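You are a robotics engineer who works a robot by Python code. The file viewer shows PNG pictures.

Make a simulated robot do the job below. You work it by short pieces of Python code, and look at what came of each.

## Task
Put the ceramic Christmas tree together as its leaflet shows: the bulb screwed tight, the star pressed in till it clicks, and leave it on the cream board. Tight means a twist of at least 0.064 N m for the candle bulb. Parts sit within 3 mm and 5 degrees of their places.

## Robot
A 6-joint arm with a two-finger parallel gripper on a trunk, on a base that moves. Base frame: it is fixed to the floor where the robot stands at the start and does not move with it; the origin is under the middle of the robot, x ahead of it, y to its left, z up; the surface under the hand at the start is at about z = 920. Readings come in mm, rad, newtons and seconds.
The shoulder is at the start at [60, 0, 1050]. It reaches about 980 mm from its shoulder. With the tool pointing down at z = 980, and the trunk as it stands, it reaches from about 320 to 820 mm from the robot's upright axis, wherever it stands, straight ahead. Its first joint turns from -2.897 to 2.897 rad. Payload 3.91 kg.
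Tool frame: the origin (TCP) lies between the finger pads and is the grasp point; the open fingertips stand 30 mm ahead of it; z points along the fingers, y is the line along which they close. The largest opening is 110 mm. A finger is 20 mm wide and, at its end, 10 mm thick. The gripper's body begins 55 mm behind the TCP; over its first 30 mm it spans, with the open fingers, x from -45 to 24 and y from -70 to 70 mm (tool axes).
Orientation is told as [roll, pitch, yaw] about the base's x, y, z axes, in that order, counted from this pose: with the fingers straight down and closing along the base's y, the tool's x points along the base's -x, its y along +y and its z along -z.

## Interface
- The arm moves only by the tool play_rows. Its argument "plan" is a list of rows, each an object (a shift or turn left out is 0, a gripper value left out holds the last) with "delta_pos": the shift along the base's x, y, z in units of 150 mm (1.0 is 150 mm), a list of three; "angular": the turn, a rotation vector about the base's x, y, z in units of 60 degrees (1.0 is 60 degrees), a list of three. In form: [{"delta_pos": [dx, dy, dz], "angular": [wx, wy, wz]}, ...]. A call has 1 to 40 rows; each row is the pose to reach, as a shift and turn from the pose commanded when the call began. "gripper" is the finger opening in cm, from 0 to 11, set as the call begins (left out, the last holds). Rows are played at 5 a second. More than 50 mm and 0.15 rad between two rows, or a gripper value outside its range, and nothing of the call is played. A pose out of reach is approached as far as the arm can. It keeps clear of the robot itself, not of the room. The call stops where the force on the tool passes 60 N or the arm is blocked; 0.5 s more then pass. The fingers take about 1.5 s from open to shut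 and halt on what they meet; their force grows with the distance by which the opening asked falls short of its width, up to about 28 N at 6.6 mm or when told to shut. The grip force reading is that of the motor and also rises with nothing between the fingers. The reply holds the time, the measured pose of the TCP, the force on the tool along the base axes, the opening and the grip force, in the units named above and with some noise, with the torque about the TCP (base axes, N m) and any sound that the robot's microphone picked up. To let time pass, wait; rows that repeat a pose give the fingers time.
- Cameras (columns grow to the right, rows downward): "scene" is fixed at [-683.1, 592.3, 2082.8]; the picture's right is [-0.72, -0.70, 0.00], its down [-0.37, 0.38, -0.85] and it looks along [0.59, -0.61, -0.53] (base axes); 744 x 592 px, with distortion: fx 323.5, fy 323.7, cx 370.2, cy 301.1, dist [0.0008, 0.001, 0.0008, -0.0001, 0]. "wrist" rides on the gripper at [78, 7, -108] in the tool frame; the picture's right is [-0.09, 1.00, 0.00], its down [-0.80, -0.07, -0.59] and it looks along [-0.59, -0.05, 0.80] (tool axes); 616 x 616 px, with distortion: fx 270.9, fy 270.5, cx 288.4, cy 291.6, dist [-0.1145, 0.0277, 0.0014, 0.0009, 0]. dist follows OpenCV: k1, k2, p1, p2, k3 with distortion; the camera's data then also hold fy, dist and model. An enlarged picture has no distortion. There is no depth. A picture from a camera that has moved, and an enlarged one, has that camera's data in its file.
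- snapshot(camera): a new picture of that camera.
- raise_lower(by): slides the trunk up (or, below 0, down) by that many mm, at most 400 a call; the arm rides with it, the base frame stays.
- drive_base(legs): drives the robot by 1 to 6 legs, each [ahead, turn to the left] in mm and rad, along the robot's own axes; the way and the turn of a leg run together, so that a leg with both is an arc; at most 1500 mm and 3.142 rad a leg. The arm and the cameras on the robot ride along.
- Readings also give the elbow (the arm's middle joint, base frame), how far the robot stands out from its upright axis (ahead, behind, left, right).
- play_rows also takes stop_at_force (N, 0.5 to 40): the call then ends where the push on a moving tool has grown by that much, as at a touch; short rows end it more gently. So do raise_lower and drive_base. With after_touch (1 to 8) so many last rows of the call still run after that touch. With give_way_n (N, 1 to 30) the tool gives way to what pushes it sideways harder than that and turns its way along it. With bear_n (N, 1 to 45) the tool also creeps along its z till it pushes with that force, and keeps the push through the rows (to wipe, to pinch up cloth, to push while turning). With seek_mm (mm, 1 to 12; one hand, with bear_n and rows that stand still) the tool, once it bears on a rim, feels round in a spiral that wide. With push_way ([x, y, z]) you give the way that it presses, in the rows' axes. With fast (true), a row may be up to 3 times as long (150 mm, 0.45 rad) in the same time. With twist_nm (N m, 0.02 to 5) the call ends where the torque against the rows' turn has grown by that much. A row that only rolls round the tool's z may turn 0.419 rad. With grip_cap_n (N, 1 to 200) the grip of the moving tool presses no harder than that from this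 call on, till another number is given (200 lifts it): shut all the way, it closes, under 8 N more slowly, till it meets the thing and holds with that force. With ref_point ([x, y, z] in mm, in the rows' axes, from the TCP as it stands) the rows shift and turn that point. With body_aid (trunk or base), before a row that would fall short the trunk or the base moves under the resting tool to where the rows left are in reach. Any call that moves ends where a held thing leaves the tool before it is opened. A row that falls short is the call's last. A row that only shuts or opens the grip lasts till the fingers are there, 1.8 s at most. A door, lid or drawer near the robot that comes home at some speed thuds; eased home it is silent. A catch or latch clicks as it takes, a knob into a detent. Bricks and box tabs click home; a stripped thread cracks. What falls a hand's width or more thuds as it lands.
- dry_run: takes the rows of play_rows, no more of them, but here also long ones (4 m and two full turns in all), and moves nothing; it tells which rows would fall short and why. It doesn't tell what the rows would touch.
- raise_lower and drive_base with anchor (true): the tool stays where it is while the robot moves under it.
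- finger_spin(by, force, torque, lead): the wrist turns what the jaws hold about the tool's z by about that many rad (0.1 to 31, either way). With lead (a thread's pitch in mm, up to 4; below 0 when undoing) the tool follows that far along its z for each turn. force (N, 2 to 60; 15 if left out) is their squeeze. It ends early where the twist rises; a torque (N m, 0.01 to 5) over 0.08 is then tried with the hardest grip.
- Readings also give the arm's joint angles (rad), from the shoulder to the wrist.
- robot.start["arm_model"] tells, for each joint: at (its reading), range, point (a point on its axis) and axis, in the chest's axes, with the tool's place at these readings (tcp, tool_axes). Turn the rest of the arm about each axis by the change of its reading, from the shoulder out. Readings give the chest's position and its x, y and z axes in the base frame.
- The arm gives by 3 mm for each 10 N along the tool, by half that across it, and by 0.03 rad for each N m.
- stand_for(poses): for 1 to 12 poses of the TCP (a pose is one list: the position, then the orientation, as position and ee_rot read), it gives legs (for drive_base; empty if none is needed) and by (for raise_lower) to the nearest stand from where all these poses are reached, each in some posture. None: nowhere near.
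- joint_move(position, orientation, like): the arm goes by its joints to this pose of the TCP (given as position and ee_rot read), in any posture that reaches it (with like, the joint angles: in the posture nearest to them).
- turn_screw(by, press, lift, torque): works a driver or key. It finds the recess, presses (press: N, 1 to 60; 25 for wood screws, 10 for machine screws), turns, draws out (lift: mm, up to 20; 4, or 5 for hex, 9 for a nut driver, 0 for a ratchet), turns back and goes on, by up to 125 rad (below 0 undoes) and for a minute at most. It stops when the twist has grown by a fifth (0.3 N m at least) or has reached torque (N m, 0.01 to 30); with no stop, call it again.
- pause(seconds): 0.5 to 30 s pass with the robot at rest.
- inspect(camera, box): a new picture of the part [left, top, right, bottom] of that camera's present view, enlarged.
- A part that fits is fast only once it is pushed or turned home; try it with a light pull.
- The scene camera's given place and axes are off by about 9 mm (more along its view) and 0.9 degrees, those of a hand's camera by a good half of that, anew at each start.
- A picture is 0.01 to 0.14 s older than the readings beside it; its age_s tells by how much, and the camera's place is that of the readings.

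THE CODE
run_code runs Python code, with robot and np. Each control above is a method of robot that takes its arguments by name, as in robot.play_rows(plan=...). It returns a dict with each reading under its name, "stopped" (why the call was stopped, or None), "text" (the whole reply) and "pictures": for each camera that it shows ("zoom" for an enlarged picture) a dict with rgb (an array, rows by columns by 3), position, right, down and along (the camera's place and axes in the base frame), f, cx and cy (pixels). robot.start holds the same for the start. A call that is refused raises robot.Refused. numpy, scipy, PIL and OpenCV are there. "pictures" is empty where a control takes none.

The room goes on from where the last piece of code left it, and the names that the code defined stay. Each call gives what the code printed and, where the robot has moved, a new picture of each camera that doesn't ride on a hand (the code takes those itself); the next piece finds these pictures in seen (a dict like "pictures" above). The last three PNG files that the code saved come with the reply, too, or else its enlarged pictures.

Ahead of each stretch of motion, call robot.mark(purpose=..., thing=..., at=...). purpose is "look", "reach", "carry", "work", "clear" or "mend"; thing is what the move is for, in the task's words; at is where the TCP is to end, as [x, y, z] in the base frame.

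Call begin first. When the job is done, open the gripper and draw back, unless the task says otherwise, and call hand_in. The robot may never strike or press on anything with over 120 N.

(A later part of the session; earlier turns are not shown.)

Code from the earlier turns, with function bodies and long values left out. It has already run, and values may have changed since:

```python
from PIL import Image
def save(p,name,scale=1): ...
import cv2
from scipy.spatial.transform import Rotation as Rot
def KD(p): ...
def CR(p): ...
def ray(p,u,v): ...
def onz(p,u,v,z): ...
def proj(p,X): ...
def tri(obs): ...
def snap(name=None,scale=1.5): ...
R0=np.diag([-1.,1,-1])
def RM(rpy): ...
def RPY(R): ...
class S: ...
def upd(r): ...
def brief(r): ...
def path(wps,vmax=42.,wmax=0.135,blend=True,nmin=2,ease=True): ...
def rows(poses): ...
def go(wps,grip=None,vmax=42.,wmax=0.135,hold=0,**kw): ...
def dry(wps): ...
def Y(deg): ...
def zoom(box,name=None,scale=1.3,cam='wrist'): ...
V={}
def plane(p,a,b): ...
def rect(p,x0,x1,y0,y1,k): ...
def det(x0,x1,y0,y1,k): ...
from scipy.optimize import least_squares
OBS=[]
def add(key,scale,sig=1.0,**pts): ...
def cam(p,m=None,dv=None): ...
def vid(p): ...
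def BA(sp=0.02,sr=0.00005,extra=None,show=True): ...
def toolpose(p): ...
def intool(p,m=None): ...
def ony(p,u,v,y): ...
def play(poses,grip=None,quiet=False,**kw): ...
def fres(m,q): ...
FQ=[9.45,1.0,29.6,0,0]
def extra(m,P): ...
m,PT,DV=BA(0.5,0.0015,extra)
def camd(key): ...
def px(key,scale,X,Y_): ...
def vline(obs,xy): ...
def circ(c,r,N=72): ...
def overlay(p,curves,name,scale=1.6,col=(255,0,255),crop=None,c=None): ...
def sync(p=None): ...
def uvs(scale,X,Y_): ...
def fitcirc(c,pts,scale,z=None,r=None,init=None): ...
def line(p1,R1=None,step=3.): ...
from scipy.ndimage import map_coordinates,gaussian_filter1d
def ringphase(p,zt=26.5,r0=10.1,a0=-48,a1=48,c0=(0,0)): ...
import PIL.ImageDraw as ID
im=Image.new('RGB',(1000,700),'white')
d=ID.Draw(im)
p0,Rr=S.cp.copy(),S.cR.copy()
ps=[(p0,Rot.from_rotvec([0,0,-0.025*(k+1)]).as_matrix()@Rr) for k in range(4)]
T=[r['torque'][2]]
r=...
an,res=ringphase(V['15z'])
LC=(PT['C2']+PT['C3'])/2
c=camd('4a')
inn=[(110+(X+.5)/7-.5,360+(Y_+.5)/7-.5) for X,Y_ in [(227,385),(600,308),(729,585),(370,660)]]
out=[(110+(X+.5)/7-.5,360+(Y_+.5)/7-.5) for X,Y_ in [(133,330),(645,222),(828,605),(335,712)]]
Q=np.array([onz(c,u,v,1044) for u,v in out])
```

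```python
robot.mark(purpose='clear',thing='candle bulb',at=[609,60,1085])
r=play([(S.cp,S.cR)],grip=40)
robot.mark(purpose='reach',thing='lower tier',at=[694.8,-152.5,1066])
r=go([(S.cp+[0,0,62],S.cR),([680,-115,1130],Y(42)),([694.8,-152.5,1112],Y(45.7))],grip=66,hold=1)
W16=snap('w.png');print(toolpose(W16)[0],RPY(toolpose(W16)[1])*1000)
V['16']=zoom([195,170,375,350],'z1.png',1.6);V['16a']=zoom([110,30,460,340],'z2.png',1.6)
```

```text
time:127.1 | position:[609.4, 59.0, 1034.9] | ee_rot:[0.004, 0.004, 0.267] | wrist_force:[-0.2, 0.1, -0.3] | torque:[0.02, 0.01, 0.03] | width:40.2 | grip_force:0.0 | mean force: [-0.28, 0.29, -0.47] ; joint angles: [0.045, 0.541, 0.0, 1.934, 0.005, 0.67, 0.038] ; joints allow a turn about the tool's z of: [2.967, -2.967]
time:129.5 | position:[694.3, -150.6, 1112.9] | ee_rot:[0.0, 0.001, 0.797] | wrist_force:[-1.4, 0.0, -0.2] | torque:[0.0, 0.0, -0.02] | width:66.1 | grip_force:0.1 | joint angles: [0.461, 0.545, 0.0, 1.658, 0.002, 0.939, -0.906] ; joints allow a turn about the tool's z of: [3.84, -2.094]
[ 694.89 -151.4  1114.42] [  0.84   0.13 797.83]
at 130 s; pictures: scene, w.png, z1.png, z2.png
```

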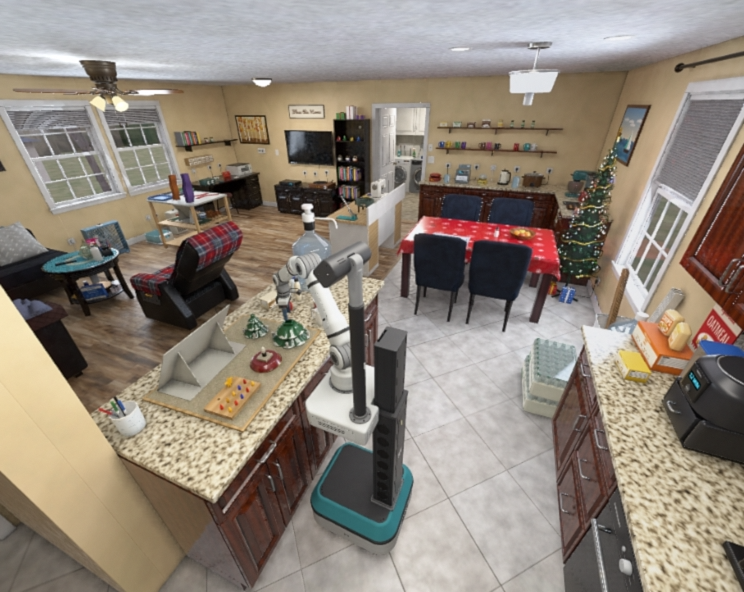

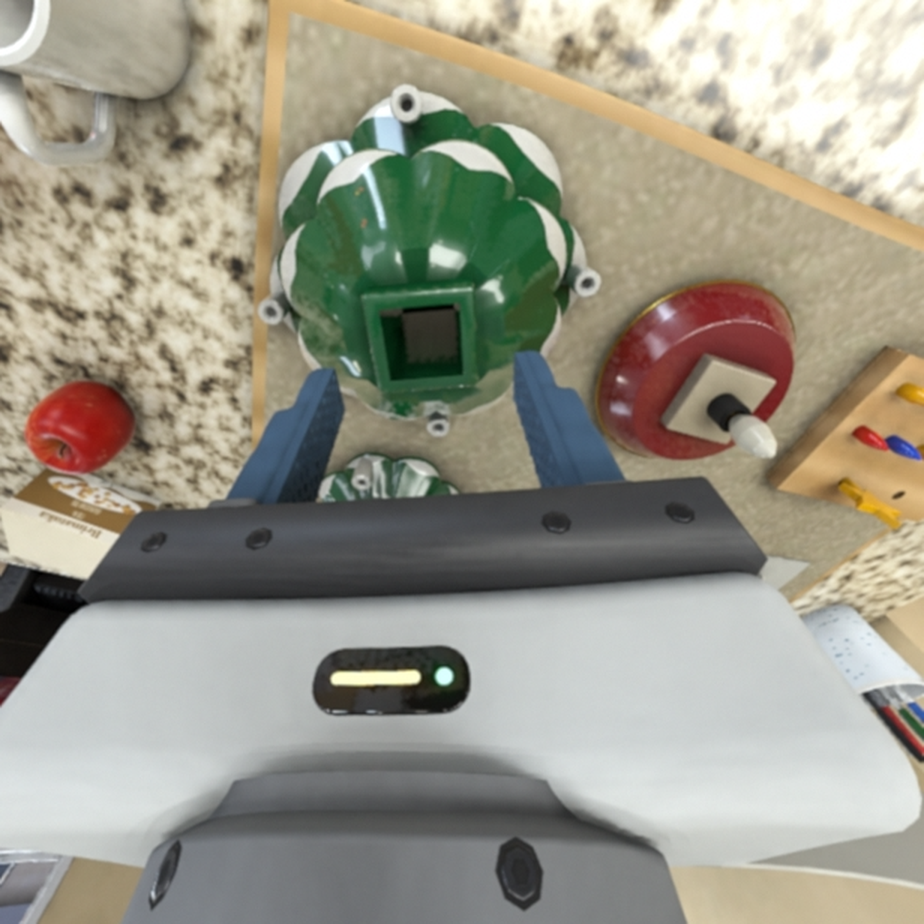

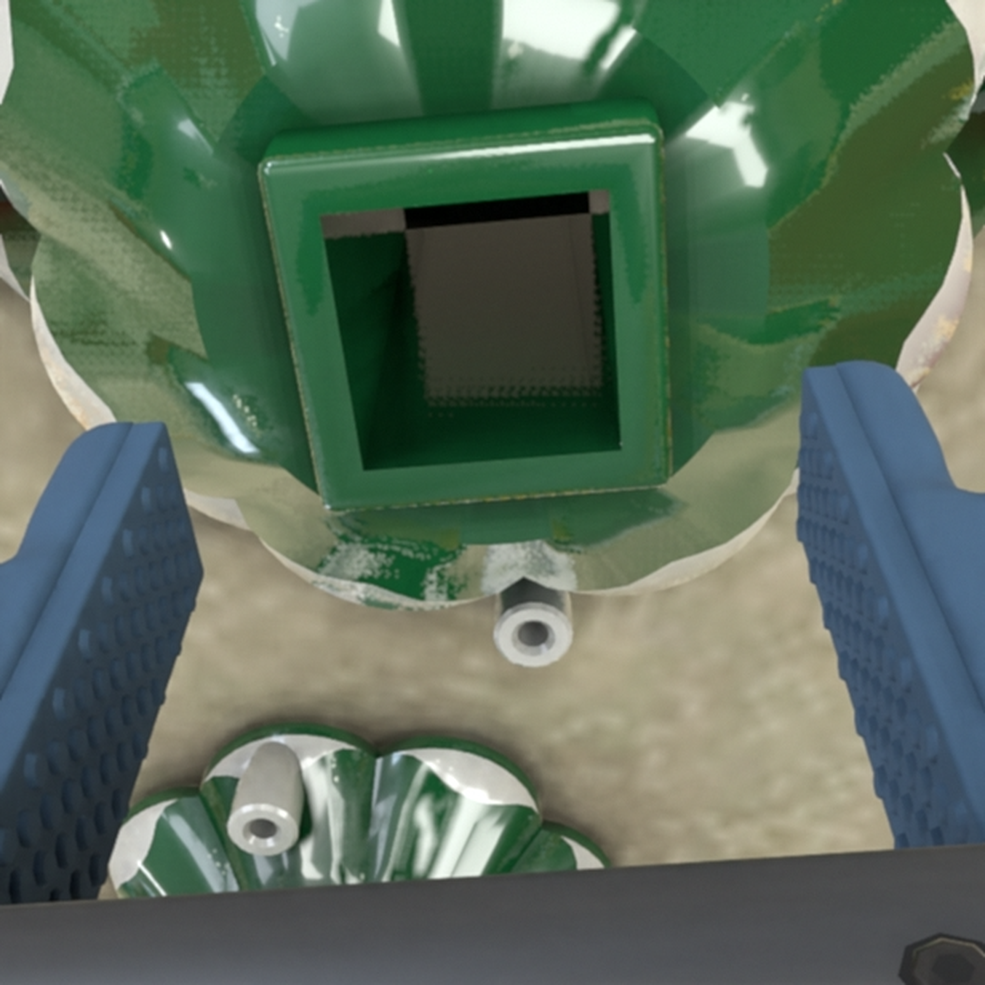

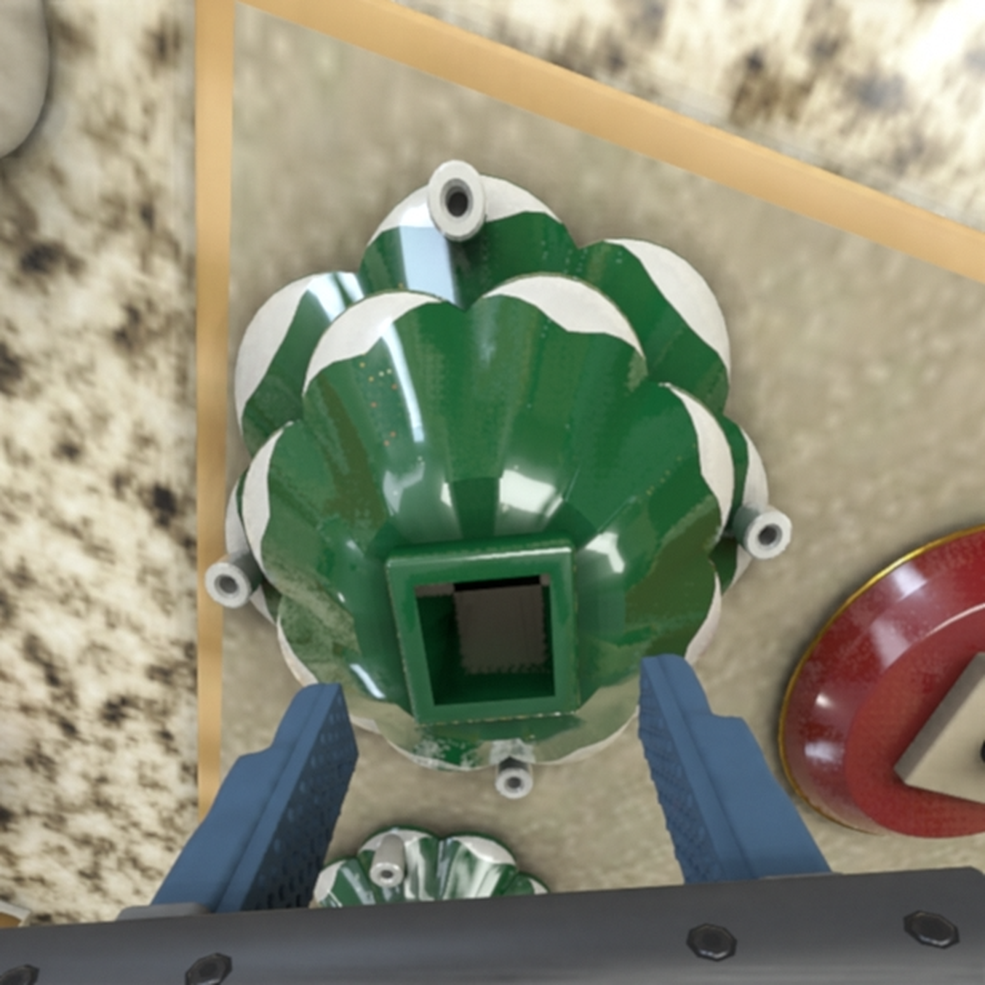

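```python
V['16b']=zoom([430,225,530,325],'z1.png',1.6)
add('16a',1.6,C2=(457,201),C1=(767,534),C4=(228,584),C3=(514,781))
add('16',1.6,C3=(533,633),T2=(263,827),N1=(320,214),N2=(608,189),N3=(620,449),N4=(362,469))
add('11b',1.6,C3=(819,432),C1=(144,891))
add('15c',1.6,C1=(443,450))
for nm,(u,v) in zip(['N2','N3','N4','N1'],inn): OBS.append((nm,'4a',u,v,1.0))
add('9b',1.6,2.0,SK=(505,601))
def extra(m,P):
    out=list(fres(m,FQ)/4)
    for grp in (['B1','B2','B3','B4'],['Q1','Q2','Q3','Q4'],['Y1','Y2','Y3','Y4','R1','R2','R3','R4','Bl1','Bl2'],['C1','C2','C3'],['T1','T2'],['ST','ST2'],['N1','N2','N3','N4']):
        z=np.array([P[g][2] for g in grp]);out+=list((z-z.mean())/0.2)
    return np.array(out)
m,PT,DV=BA(0.6,0.0018,extra);MT=m.copy()
for k_ in ['C1','C2','C3','N1','N2','N3','N4','SK','Q1','Q2','Q3','Q4','T1','T2']: print(k_,PT[k_])
Nn=np.array([PT[k_] for k_ in ['N1','N2','N3','N4']]);print(Nn.mean(0),(PT['C2']+PT['C3'])/2,np.degrees(np.arctan2(*(PT['C3']-PT['C2'])[1::-1])))
ct=intool(V['16']);tp,tR=toolpose(camd('16') if 0 else V['16'])
```

```text
mount [3.35 2.71 1.05] [ 4.59 -3.12 -0.58] sd [0.3  0.28 0.4  1.49 1.5  1.45] rms 0.5125601270918527
  11b mean [ 0.29 -0.13] rms 0.84;  15c mean [-0.28  0.51] rms 0.41;  16 mean [ 0.02 -0.13] rms 0.24;  16a mean [0.27 0.3 ] rms 0.49;  3a mean [-0.01  0.03] rms 0.42;  3b mean [0.14 0.06] rms 0.59;  4a mean [-0.09  0.07] rms 0.44;  4b mean [-0.1  -0.03] rms 0.38;  4c mean [ 0.15 -0.11] rms 0.44;  5a mean [-0.02  0.13] rms 0.53;  5b mean [-0.13 -0.15] rms 0.72;  6a mean [-0.11 -0.  ] rms 0.38;  6b mean [-0.01 -0.02] rms 0.07;  6c mean [ 0.15 -0.04] rms 0.27;  9b mean [-1.35 -0.17] rms 0.96;  9c mean [0.34 0.03] rms 0.38;  fL mean [ 0.99 -0.19] rms 1.48;
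  view (np.float64(392.8), np.float64(-56.1), np.float64(1437.1)) [-0.06 -0.04  0.02] [-0.55  0.67 -1.16]
  view (np.float64(452.3), np.float64(323.7), np.float64(1174.5)) [-0.32 -0.19 -0.12] [-0.98  0.09 -0.72]
  view (np.float64(532.2), np.float64(45.7), np.float64(1142.8)) [ 0.46 -0.23  0.42] [-0.86 -1.03  0.34]
  view (np.float64(535.6), np.float64(31.6), np.float64(1175.3)) [ 0.23  0.07 -0.49] [ 0.74 -0.17  0.14]
  view (np.float64(586.9), np.float64(172.3), np.float64(1406.4)) [-0.36  0.3   0.23] [ 0.5   0.75 -0.46]
  view (np.float64(635.8), np.float64(-202.6), np.float64(1222.9)) [-0.84  0.19 -0.14] [0.28 2.39 0.32]
  view (np.float64(668.0), np.float64(110.9), np.float64(1149.9)) [ 0.81  0.14 -0.  ] [ 0.21 -0.11  2.91]
  view (np.float64(831.0), np.float64(302.1), np.float64(1377.2)) [ 0.07 -0.24  0.07] [-0.69 -0.08  0.07]
C1 [622.94 -83.36 971.46]
C2 [ 624.86 -224.36  971.58]
C3 [764.05 -81.84 971.67]
N1 [ 695.09 -177.99 1047.1 ]
N2 [ 669.61 -152.98 1047.11]
N3 [ 694.55 -127.63 1047.16]
N4 [ 720.02 -152.63 1047.12]
SK [609.36  60.04 994.73]
Q1 [569.94  74.04 978.99]
Q2 [595.54  21.04 979.01]
Q3 [648.7   46.66 978.99]
Q4 [622.96 100.18 979.05]
T1 [833.76  -0.65 968.75]
T2 [850.54 -92.22 968.73]
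[ 694.82 -152.81 1047.12] [ 694.46 -153.1   971.62] 45.677916059594835
at 130 s; pictures: z1.png
```

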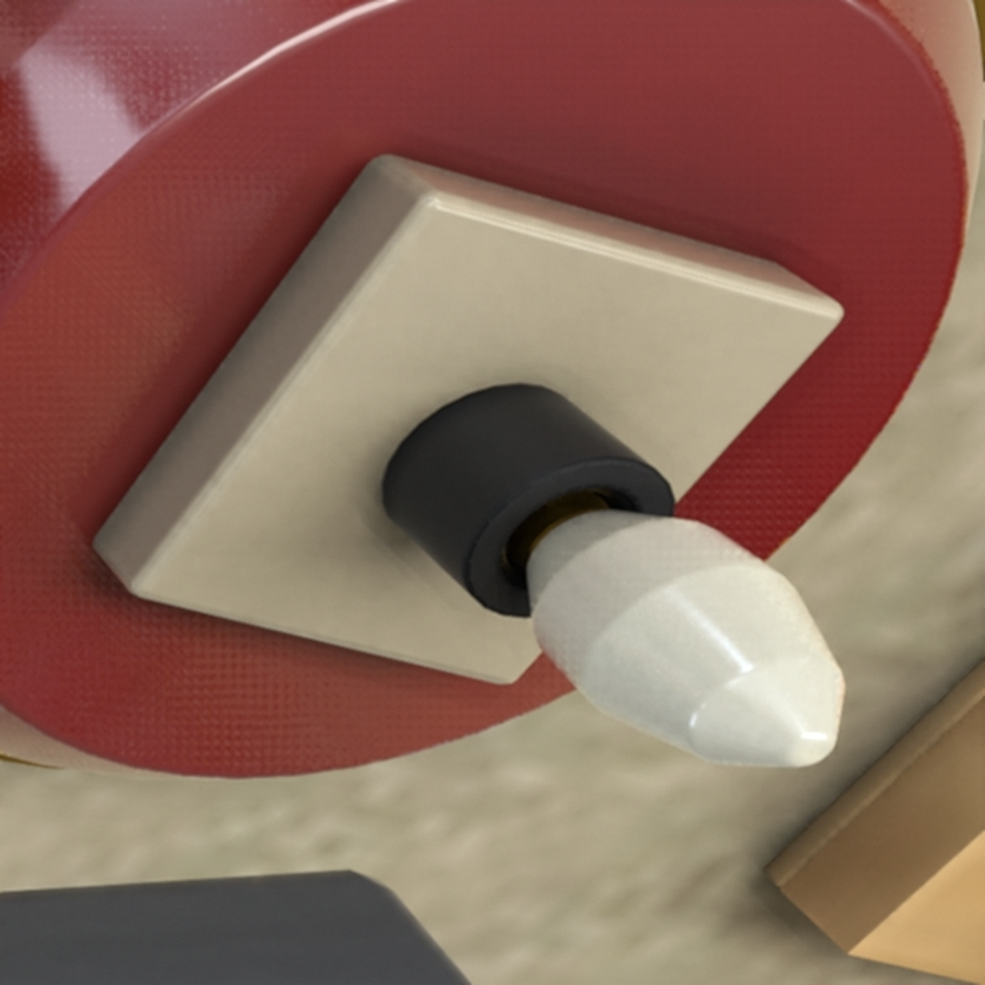

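```python
c=camd('16b')
Q=np.array([onz(c,*uvs(1.6,*p),978.6) for p in [(844,312),(432,198),(131,593),(513,684)]]);print(Q,Q.mean(0))
def sqang(Q):
    d=np.roll(Q,-1,0)-Q;a=np.arctan2(d[:,1],d[:,0]);return np.degrees(np.angle(np.exp(4j*a).mean())/4)
print(sqang(Q),sqang(np.array([PT[k_] for k_ in ['Q1','Q2','Q3','Q4']])),sqang(Nn))
V['s16']=zoom([245,330,285,375],None,1.2,'scene')
a=np.asarray(V['s12']['rgb']).astype(float);b=np.asarray(V['s16']['rgb']).astype(float)
Image.fromarray(np.hstack([b,np.clip(128+3*(a-b),0,255)]).astype('uint8')).save('z2.png')
def sync(p=None,r=None,show=True):
    """commanded pose := best estimate of the present pose (camera pose and reading averaged)"""
    p=p or snap();tp,tR=toolpose(p);dv=DV.get(vid(p))
    if dv is not None:
        q=cam(p,np.zeros(6),dv);tp,tR=toolpose(q);w=0.25
    else: w=0.5
    S.cp=tp*(1-w)+w*S.p;S.cR=Rot.from_matrix([tR,S.R]).mean([1-w,w]).as_matrix()
    if show: print('tool',S.cp,RPY(S.cR)*1000)
    return p
sync(W16)
r=go([([694.7,-152.9,1067],Y(45.6))],grip=62,vmax=22,hold=1)
W17=snap();print(toolpose(W17)[0],RPY(toolpose(W17)[1])*1000)
V['17']=zoom([195,170,375,350],'z1.png',1.6)
```

```text
[[569.78  74.94 978.6 ]
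 [595.15  22.38 978.6 ]
 [648.06  47.32 978.6 ]
 [622.21 100.62 978.6 ]] [608.8   61.31 978.6 ]
25.740168389904166 25.85972564382926 -44.5006354822531
tool [ 693.9  -151.02 1113.84] [  2.06   1.45 797.86]
time:130.8 | position:[695.0, -152.9, 1067.1] | ee_rot:[0.0, 0.001, 0.797] | wrist_force:[0.3, 0.5, -0.8] | torque:[-0.02, 0.02, 0.01] | width:61.9 | grip_force:0.1 | joint angles: [0.464, 0.613, 0.0, 1.688, 0.0, 0.841, -0.908] ; joints allow a turn about the tool's z of: [3.84, -2.094]
[ 695.47 -152.21 1066.9 ] [  0.79   0.4  797.98]
at 131 s; pictures: scene, z2.png, z1.png
```

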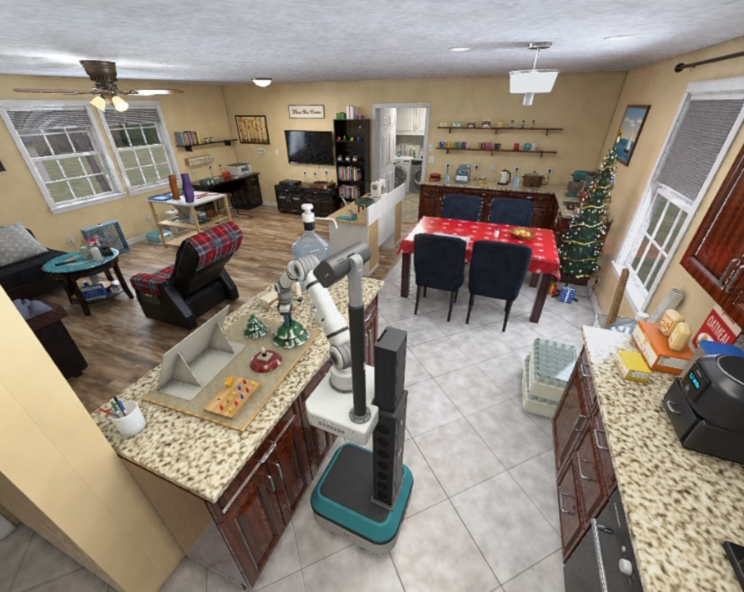

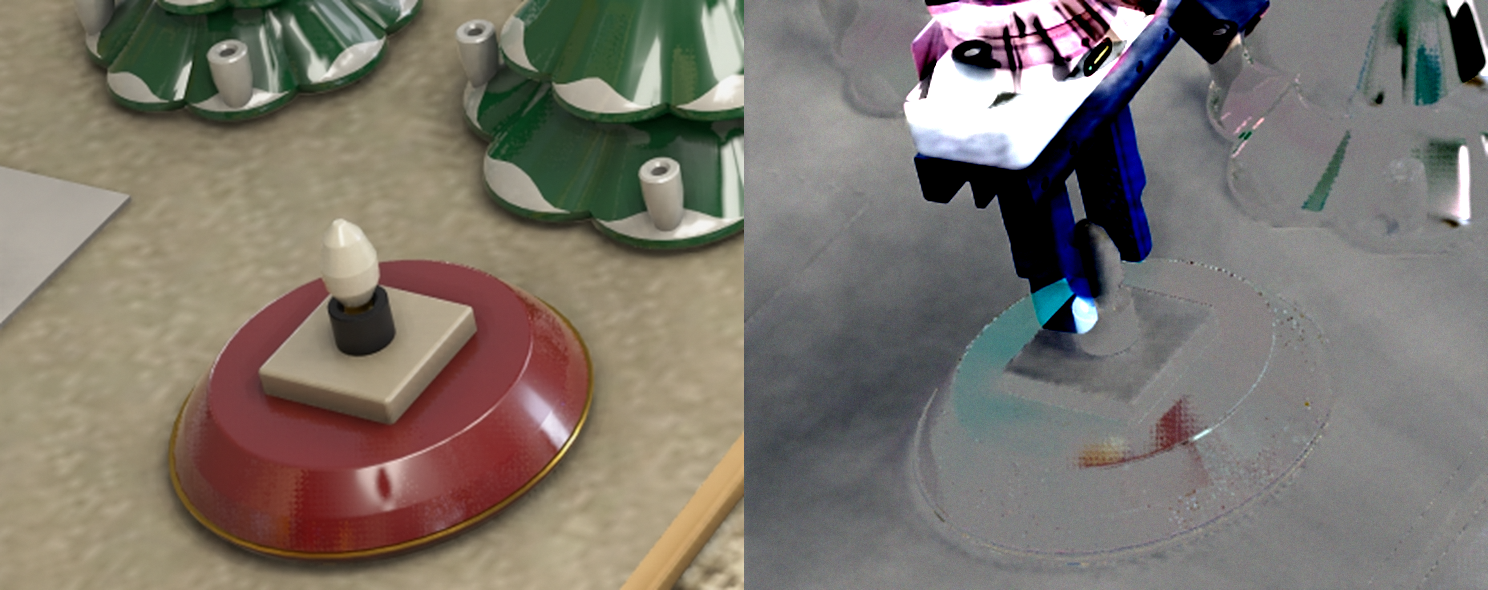

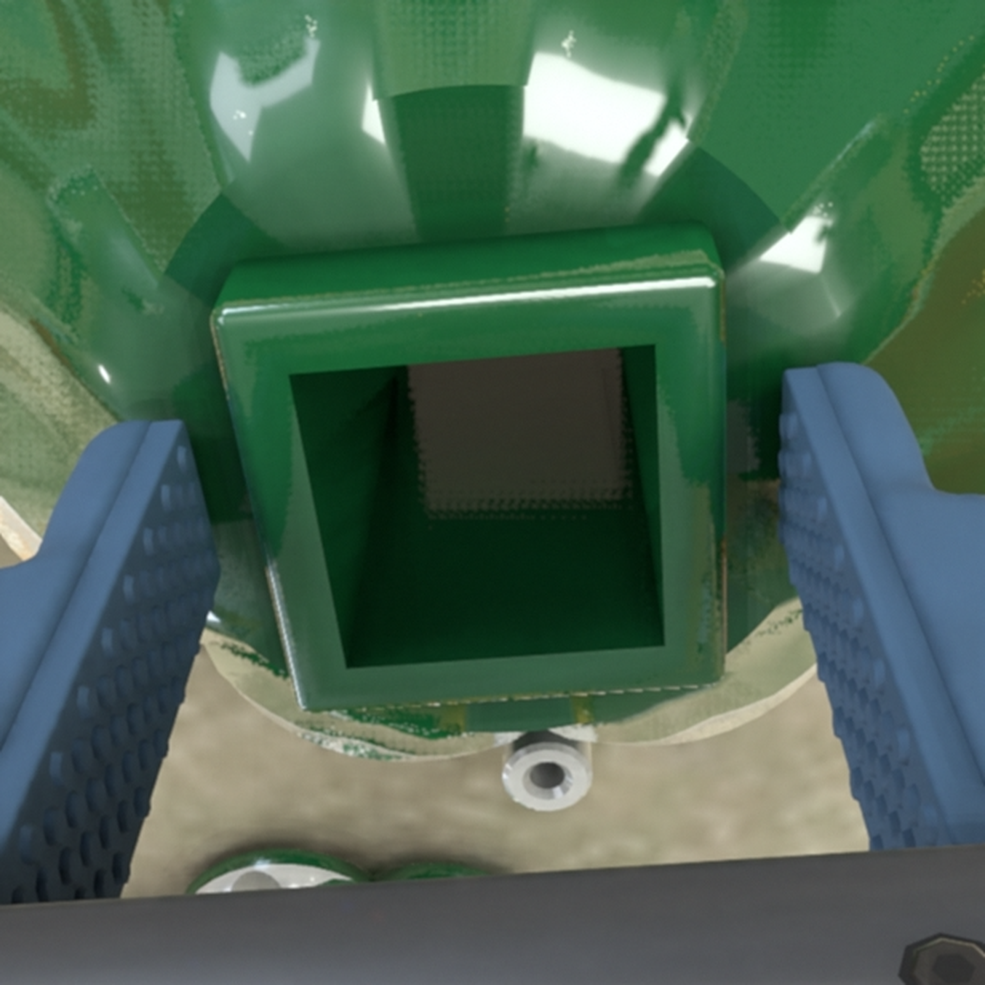

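```python
r=play([(S.cp,S.cR)],grip=0,grip_cap_n=200)
if 43<r['width']<50:
    robot.mark(purpose='carry',thing='lower tier',at=[609.4,60.1,1100])
    r=go([([694.7,-152.9,1140],Y(45.6)),([668,-85,1192],Y(37))],vmax=30,hold=0)
    W18=snap();V['18']=zoom([195,170,375,350],'z1.png',1.6);V['18a']=zoom([110,30,460,340],'z2.png',1.6)
    V['s18']=zoom([235,290,325,380],'z3.png',1.2,'scene')
```

```text
time:132.1 | position:[693.9, -154.5, 1065.5] | ee_rot:[0.002, 0.001, 0.799] | wrist_force:[0.8, 1.9, -0.6] | torque:[-0.01, -0.05, 0.08] | width:49.8 | grip_force:28.2 | mean force: [-0.38, 0.01, 0.22] ; joint angles: [0.466, 0.611, 0.0, 1.689, 0.002, 0.841, -0.911] ; joints allow a turn about the tool's z of: [3.84, -2.094]
time:134.1 | position:[667.4, -85.9, 1190.7] | ee_rot:[0.0, 0.0, 0.648] | wrist_force:[0.6, -1.1, -5.8] | torque:[-0.04, 0.01, 0.01] | width:49.8 | grip_force:28.0 | joint angles: [0.344, 0.389, 0.0, 1.681, 0.002, 1.07, -0.639] ; joints allow a turn about the tool's z of: [3.665, -2.269]
at 134 s; pictures: scene, z1.png, z2.png, z3.png
```

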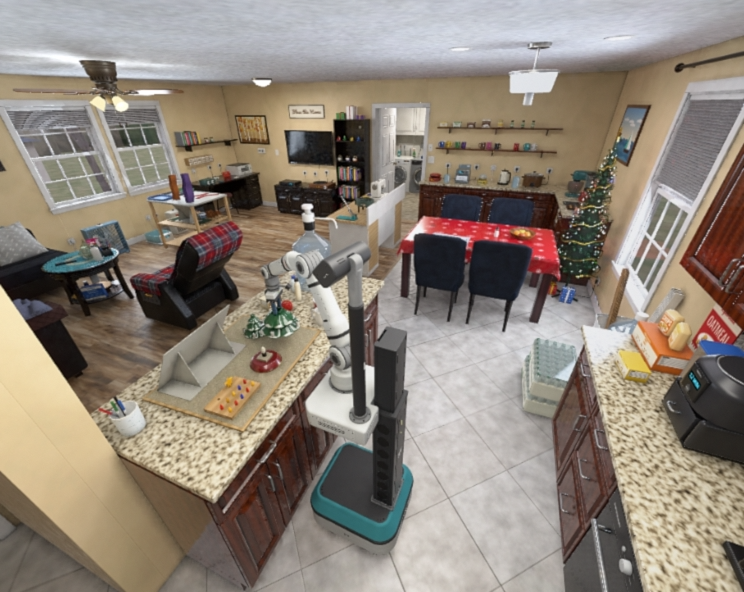

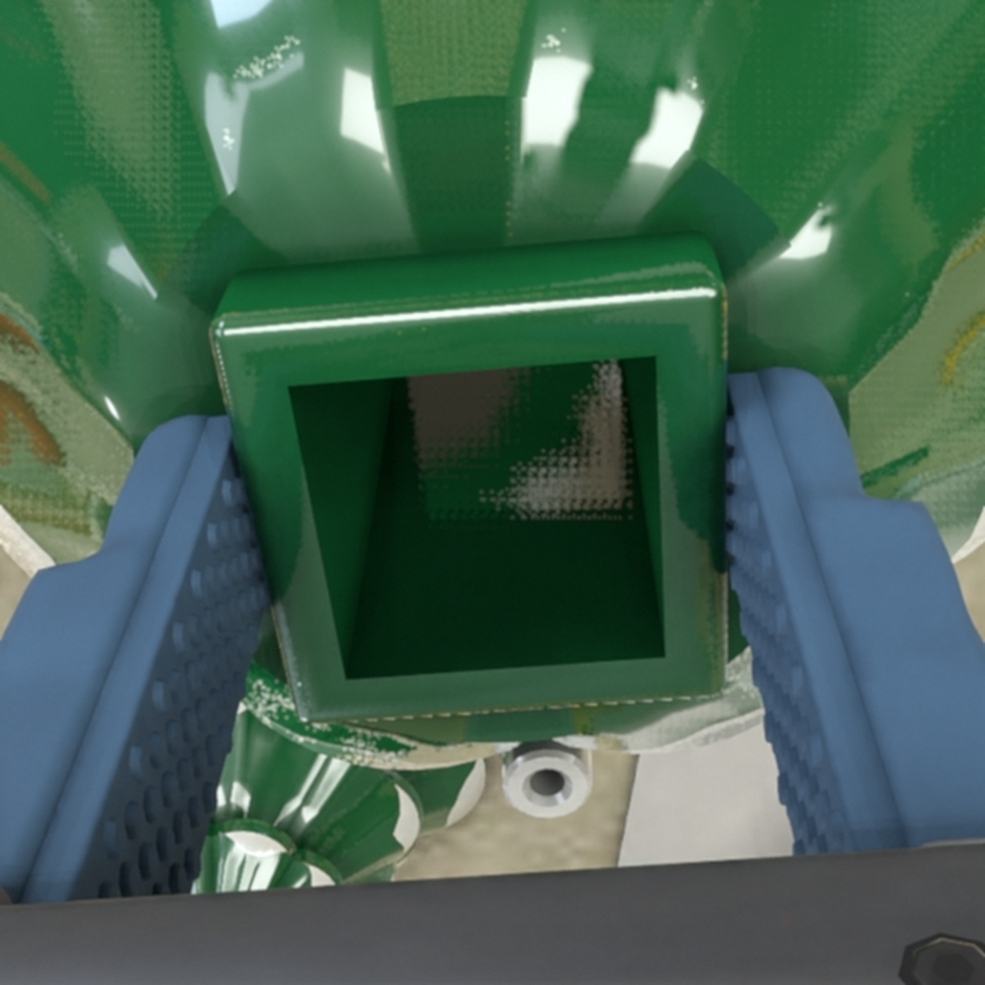

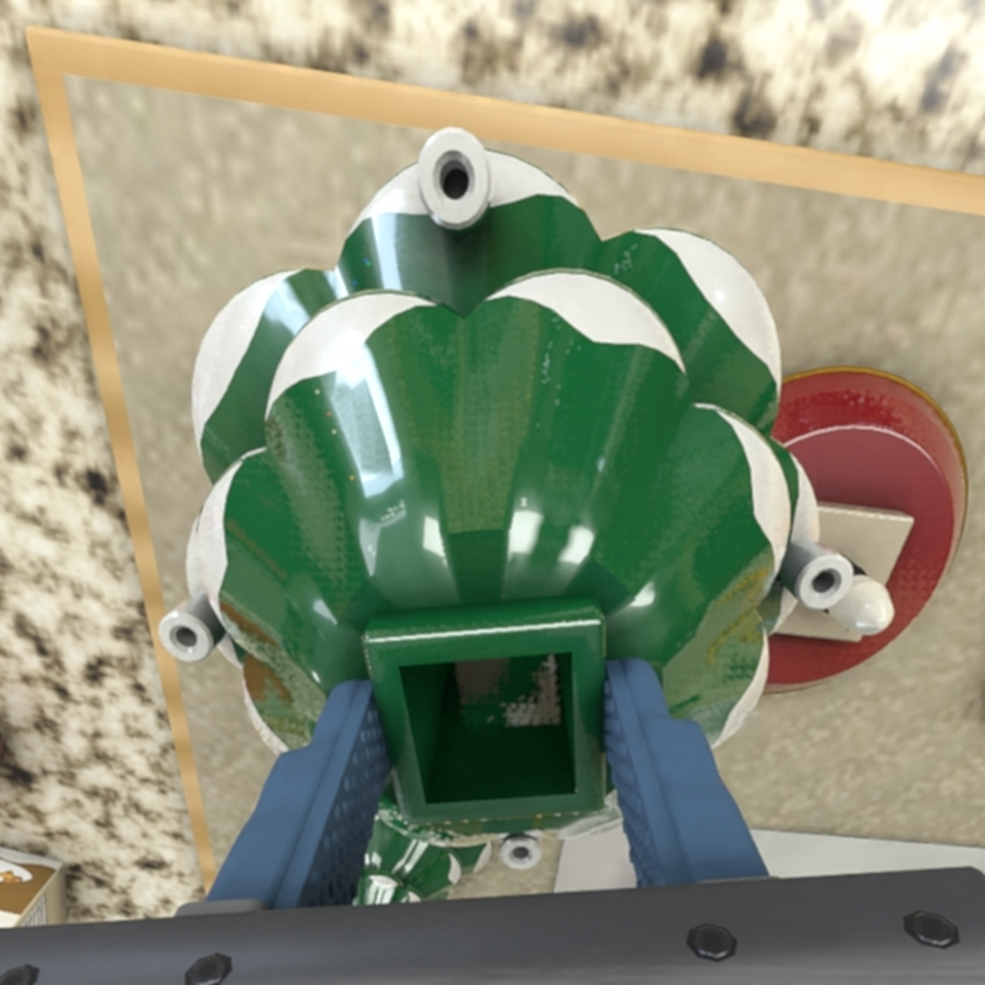

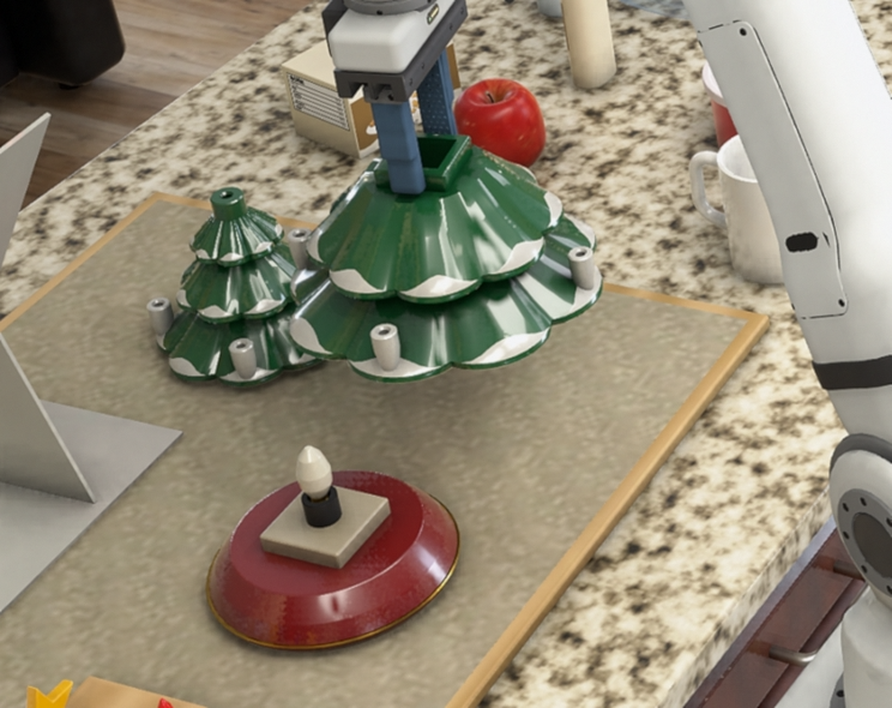

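```python
def pnp(obs,x0):
    """obs: (camera, model point, u, v); returns position, rotation of the model in the cameras' frame"""
    R00=x0[1]
    def f(q):
        R=Rot.from_rotvec(q[3:]).as_matrix()@R00
        return np.concatenate([proj(c,q[:3]+R@np.array(X))[0]-[u,v] for c,X,u,v in obs])
    s_=least_squares(f,np.r_[x0[0],0,0,0],x_scale=[1,1,1,.01,.01,.01])
    return s_.x[:3],Rot.from_rotvec(s_.x[3:]).as_matrix()@R00,s_.x[3:],np.abs(s_.fun).max()
h=17.77;rc=99.7;zc=-75.5
c1=intool(V['18']);c2=intool(V['18a'])
obs=[(c1,X,*uvs(1.6,*p)) for X,p in [((-h,-h,0),(289,386)),((-h,h,0),(656,355)),((h,h,0),(665,656)),((h,-h,0),(344,680)),((rc,0,zc),(545,784))]]
obs+=[(c2,X,*uvs(1.6,*p)) for X,p in [((-rc,0,zc),(454,178)),((0,rc,zc),(824,581)),((0,-rc,zc),(184,635))]]
hp,hR,dr,e=pnp(obs,([0,0,19],R0));print(hp,dr*1000,e)
def toolfor(hp,hR,op,oR):
    Rt=oR@hR.T;return np.array(op)-Rt@hp,Rt
def Rz(d): return Rot.from_euler('z',d,degrees=True).as_matrix()
BC=np.array([609.35,60.2]);BA_=25.8
tp_,tR_=toolfor(hp,hR,[*BC,1047.1+33.5],Rz(BA_));print(tp_,RPY(tR_)*1000)
sync(W18)
r=go([(tp_+[0,0,88],tR_),(tp_+[0,0,20],tR_)],vmax=28,hold=1)
W19=snap();print(toolpose(W19)[0],RPY(toolpose(W19)[1])*1000)
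V['19']=zoom([195,170,375,350]);V['19a']=zoom([110,30,460,340],'z2.png',1.6);V['19b']=zoom([380,60,616,330],'z1.png',1.6)
V['s19']=zoom([235,310,305,380],'z3.png',1.2,'scene')
```

```text
[-0.24  0.11 18.57] [ 4.72 -1.73  2.94] 1.1905380725150962
[ 609.25   59.93 1099.17] [  4.72   1.72 453.24]
tool [ 667.18  -86.03 1190.84] [  0.14   0.33 648.03]
time:136.6 | position:[611.8, 58.7, 1118.1] | ee_rot:[0.004, -0.001, 0.455] | wrist_force:[0.6, 0.7, -5.7] | torque:[0.02, 0.04, 0.01] | width:49.8 | grip_force:27.8 | joint angles: [0.045, 0.407, 0.0, 1.876, 0.003, 0.859, -0.148] ; joints allow a turn about the tool's z of: [3.142, -2.793]
[ 610.56   60.29 1118.01] [  5.99  -1.52 455.7 ]
at 137 s; pictures: scene, z2.png, z1.png, z3.png
```

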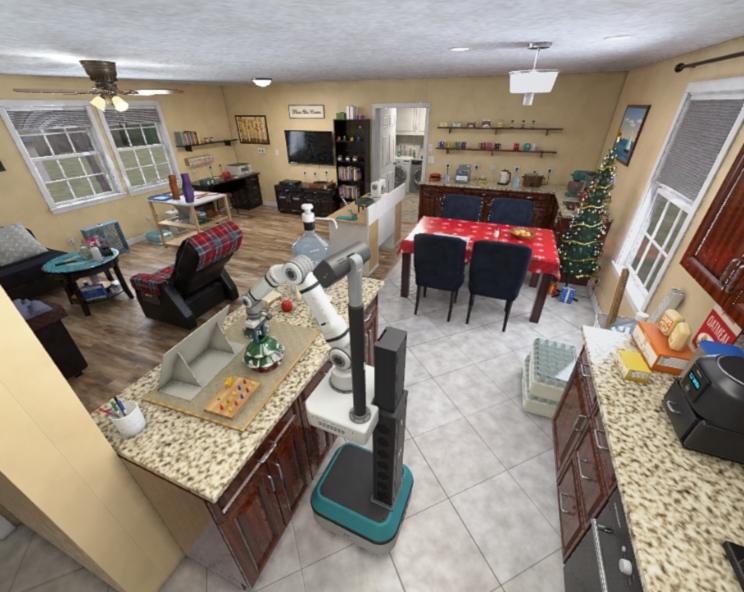

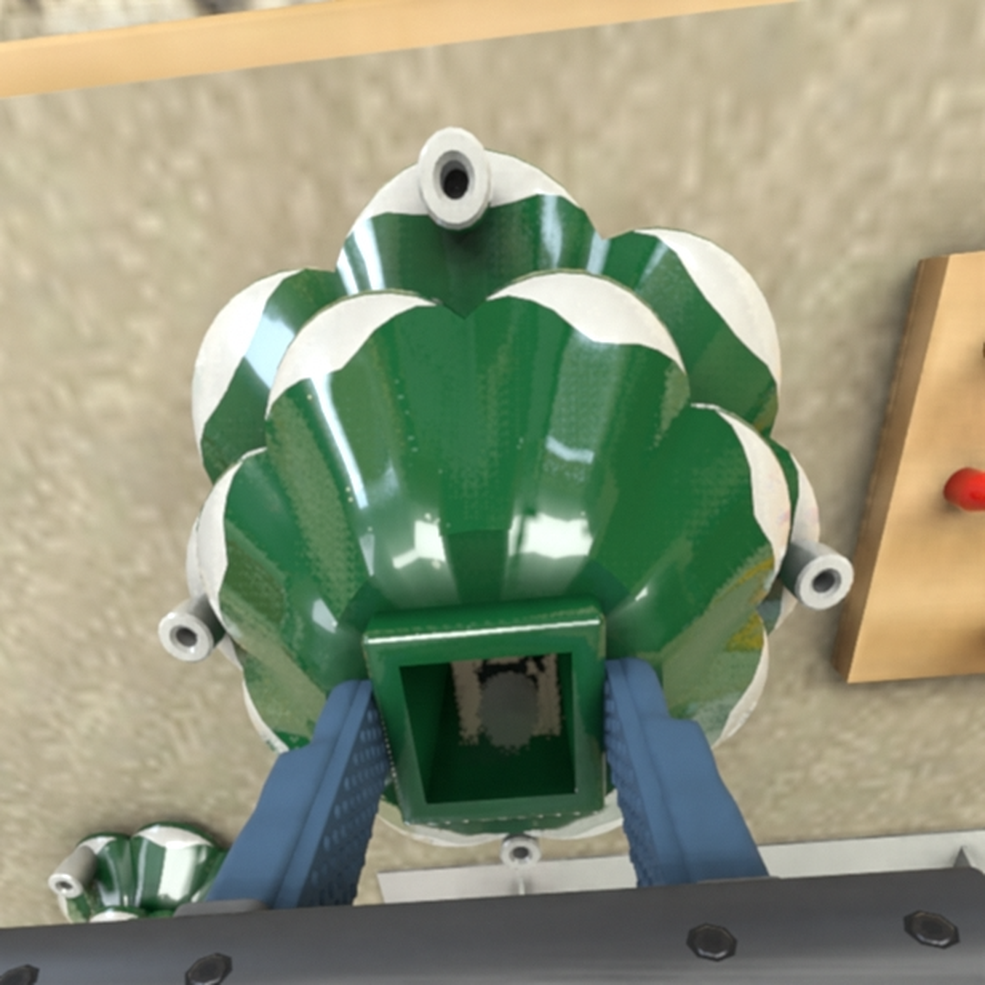

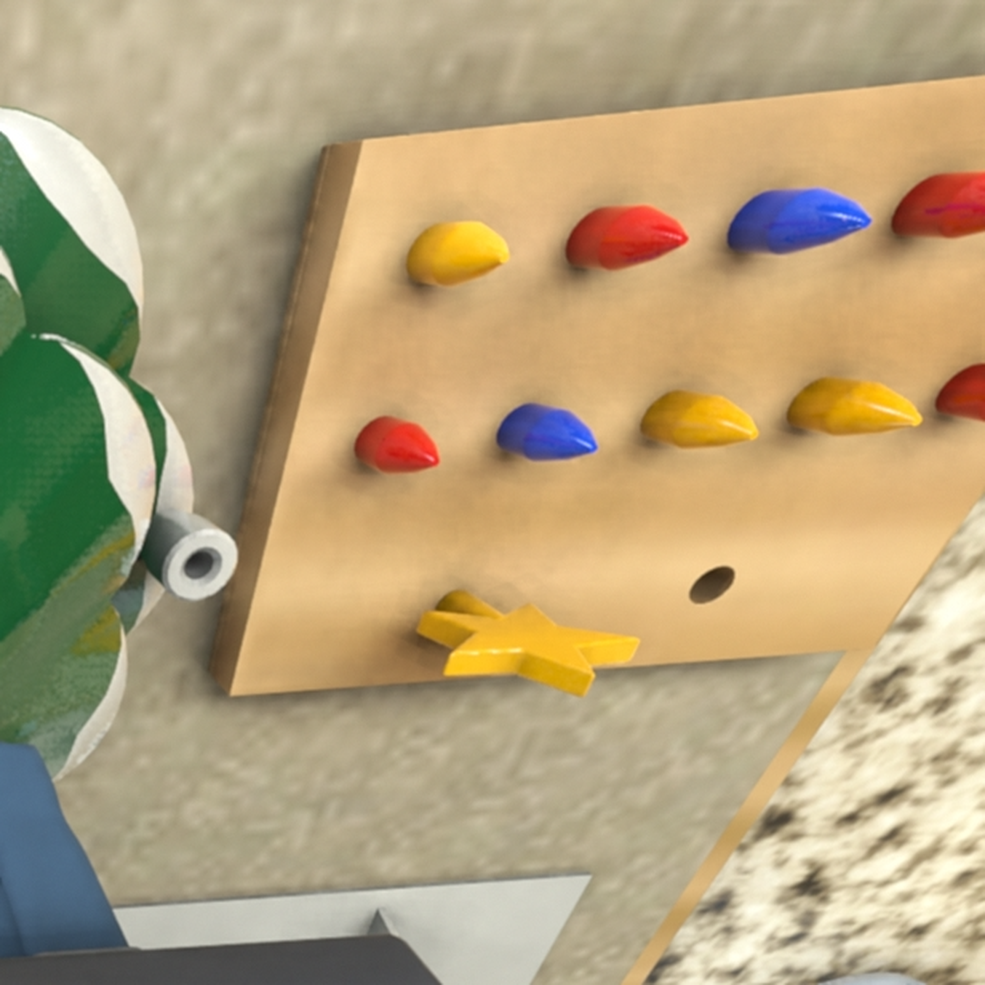

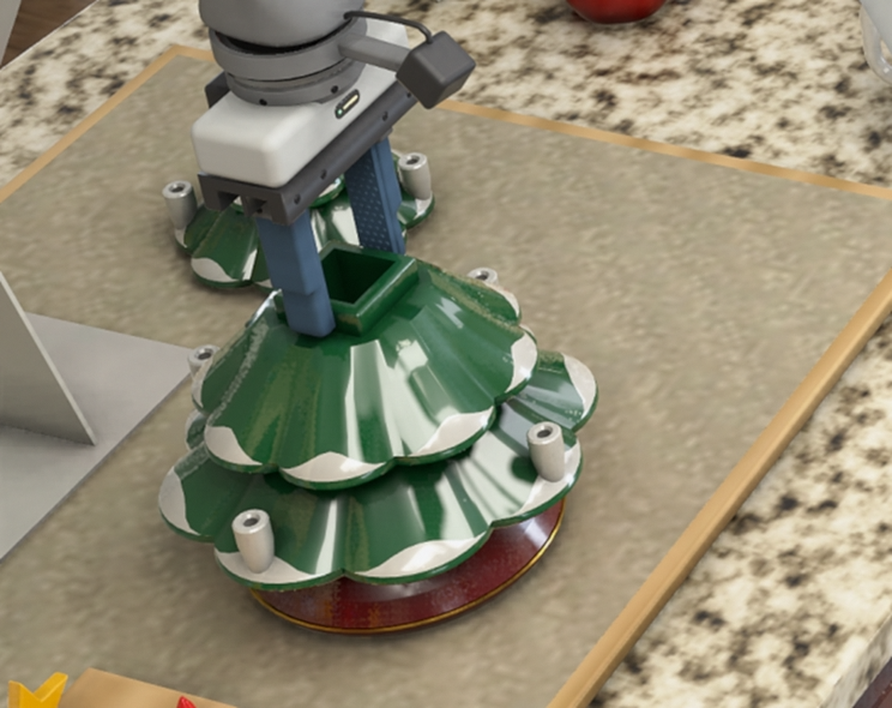

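```python
def localize(obs,show=True):
    """obs: (key, landmark, X, Y, scale); refines this view's pose, stores it in DV"""
    p=V[obs[0][0]];tp0,tR0=toolpose(p)
    def tool(dv): return toolpose(cam(p,np.zeros(6),dv))
    def f(q):
        dv=q*[1,1,1,1e-3,1e-3,1e-3];res=[]
        for k_,nm,X,Y_,s_ in obs:
            P=PT[nm] if isinstance(nm,str) else np.array(nm)
            c=cam(V[k_],MT,dv);d=np.linalg.norm(P-c['position'])
            res+=list((proj(c,P)[0]-uvs(s_,X,Y_))/np.hypot(0.8,0.25*V[k_]['f']/d))
        tp,tR=tool(dv)
        res+=list((tp-tp0)/0.7)+list(q[3:]/1.5)+list((tp-S.p)/0.7)+list(Rot.from_matrix(tR@S.R.T).as_rotvec()/0.0015)
        return np.array(res)
    s_=least_squares(f,np.zeros(6),loss='soft_l1');dv=s_.x*[1,1,1,1e-3,1e-3,1e-3];DV[vid(p)]=dv
    S.cp,S.cR=tool(dv)
    if show: print('localized',S.cp,RPY(S.cR)*1000,'res',np.abs(s_.fun[:-12]).max().round(2))
localize([('19b',k_,X,Y_,1.6) for k_,(X,Y_) in dict(B1=(362,141),B2=(232,696),ST2=(590,875),Y1=(505,258),R2=(684,238),Bl2=(868,221),R1=(435,460),Bl1=(593,447),Y2=(754,433),Y3=(917,418)).items()]+[('19a','ST',377,873,1.6),('19a','T2',65,884,1.6)])
print('tier bottom centre now',S.cp+S.cR@(hp+hR@[0,0,-113]))
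ps=line(tp_+[0,0,15],tR_,2)+[(tp_+[0,0,z],tR_) for z in np.arange(13.5,-6,-1.5)]
r=play(ps,stop_at_force=7)
W20=snap();print(toolpose(W20)[0],RPY(toolpose(W20)[1])*1000)
V['s20']=zoom([235,310,305,380],'z3.png',1.2,'scene')
```

```text
localized [ 611.72   59.92 1117.74] [  4.02  -1.3  455.01] res 2.32
tier bottom centre now [612.22  60.28 986.17]
time:140.3 | position:[609.2, 60.9, 1100.3] | ee_rot:[0.001, -0.001, 0.454] | wrist_force:[0.1, -0.7, -4.8] | torque:[-0.08, 0.06, -0.04] | width:49.8 | grip_force:28.0 | joint angles: [0.044, 0.428, 0.0, 1.897, 0.002, 0.817, -0.145] ; joints allow a turn about the tool's z of: [3.142, -2.793] ; stopped in row 16: the force on the tool changed by as much as was asked; the commanded pose now lies on the row's line, as far along as the tool got
[ 608.69   60.71 1101.58] [  1.83   0.56 454.58]
at 140 s; pictures: scene, z3.png
```

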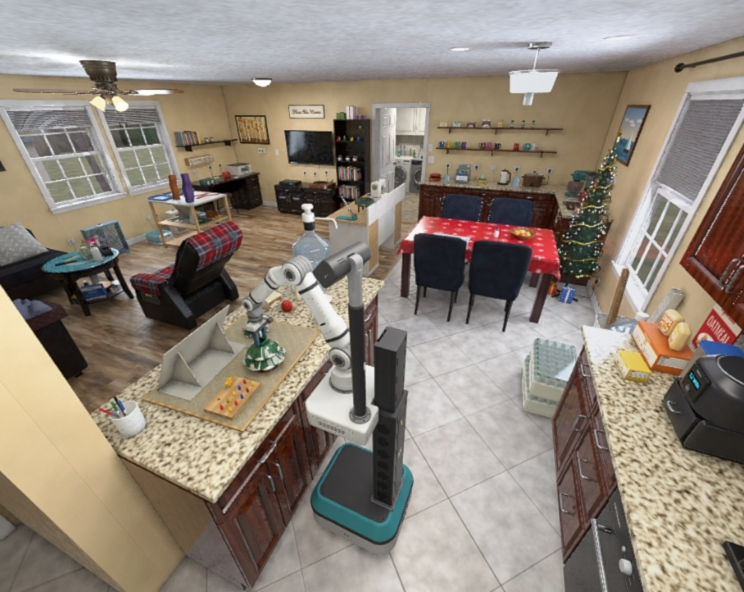

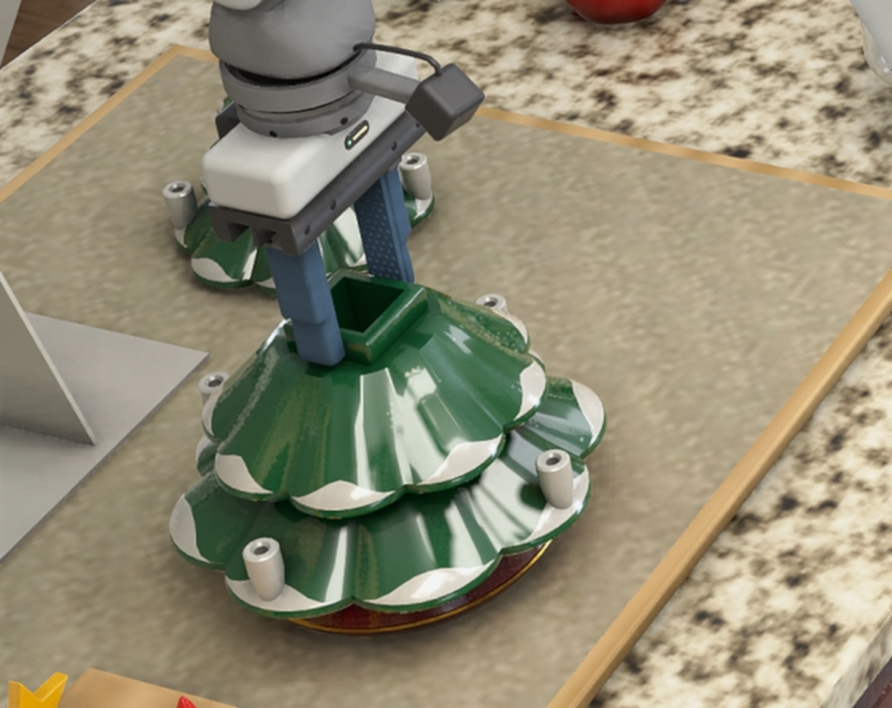

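```python
print(vline(px('16b',1.6,385,156),Q[1]),vline(px('16b',1.6,95,545),Q[2]))
r=play([(S.cp+[0,0,-1.2],S.cR),(S.cp+[0,0,-2.2],S.cR),(S.cp+[0,0,-2.2],S.cR)])
T1,T2=PT['T1'],PT['T2'];d=T1-T2;mid=(T1+T2)/2;TC=mid+np.array([d[1],-d[0],0])/2;print('top centre',TC,'cup radius',np.linalg.norm(d)/2**.5,'cup dir',np.degrees(np.arctan2(*(T1-TC)[1::-1])))
print(vline(px('4a',1.6,865,697),TC))
a=cv2.resize(np.asarray(V['s3']['rgb'])[90:300,110:340].astype('uint8'),None,fx=4,fy=4,interpolation=cv2.INTER_CUBIC);Image.fromarray(a).save('z1.png')
```

```text
(array([594.49,  22.26, 967.96]), np.float64(0.6666657969107259)) (array([647.63,  47.34, 967.59]), np.float64(0.4338703504034729))
time:140.9 | position:[609.1, 60.9, 1100.2] | ee_rot:[0.001, -0.001, 0.454] | wrist_force:[1.4, -1.8, 0.2] | torque:[-0.09, 0.04, -0.08] | width:49.8 | grip_force:28.2 | joint angles: [0.042, 0.429, 0.0, 1.897, 0.0, 0.815, -0.143] ; joints allow a turn about the tool's z of: [3.142, -2.793]
top centre [887.93 -38.05 968.74] cup radius 65.82709901215419 cup dir 145.38548297634958
(array([ 888.38,  -37.41, 1055.6 ]), np.float64(0.7762549154575418))
at 141 s; pictures: scene, z1.png
```

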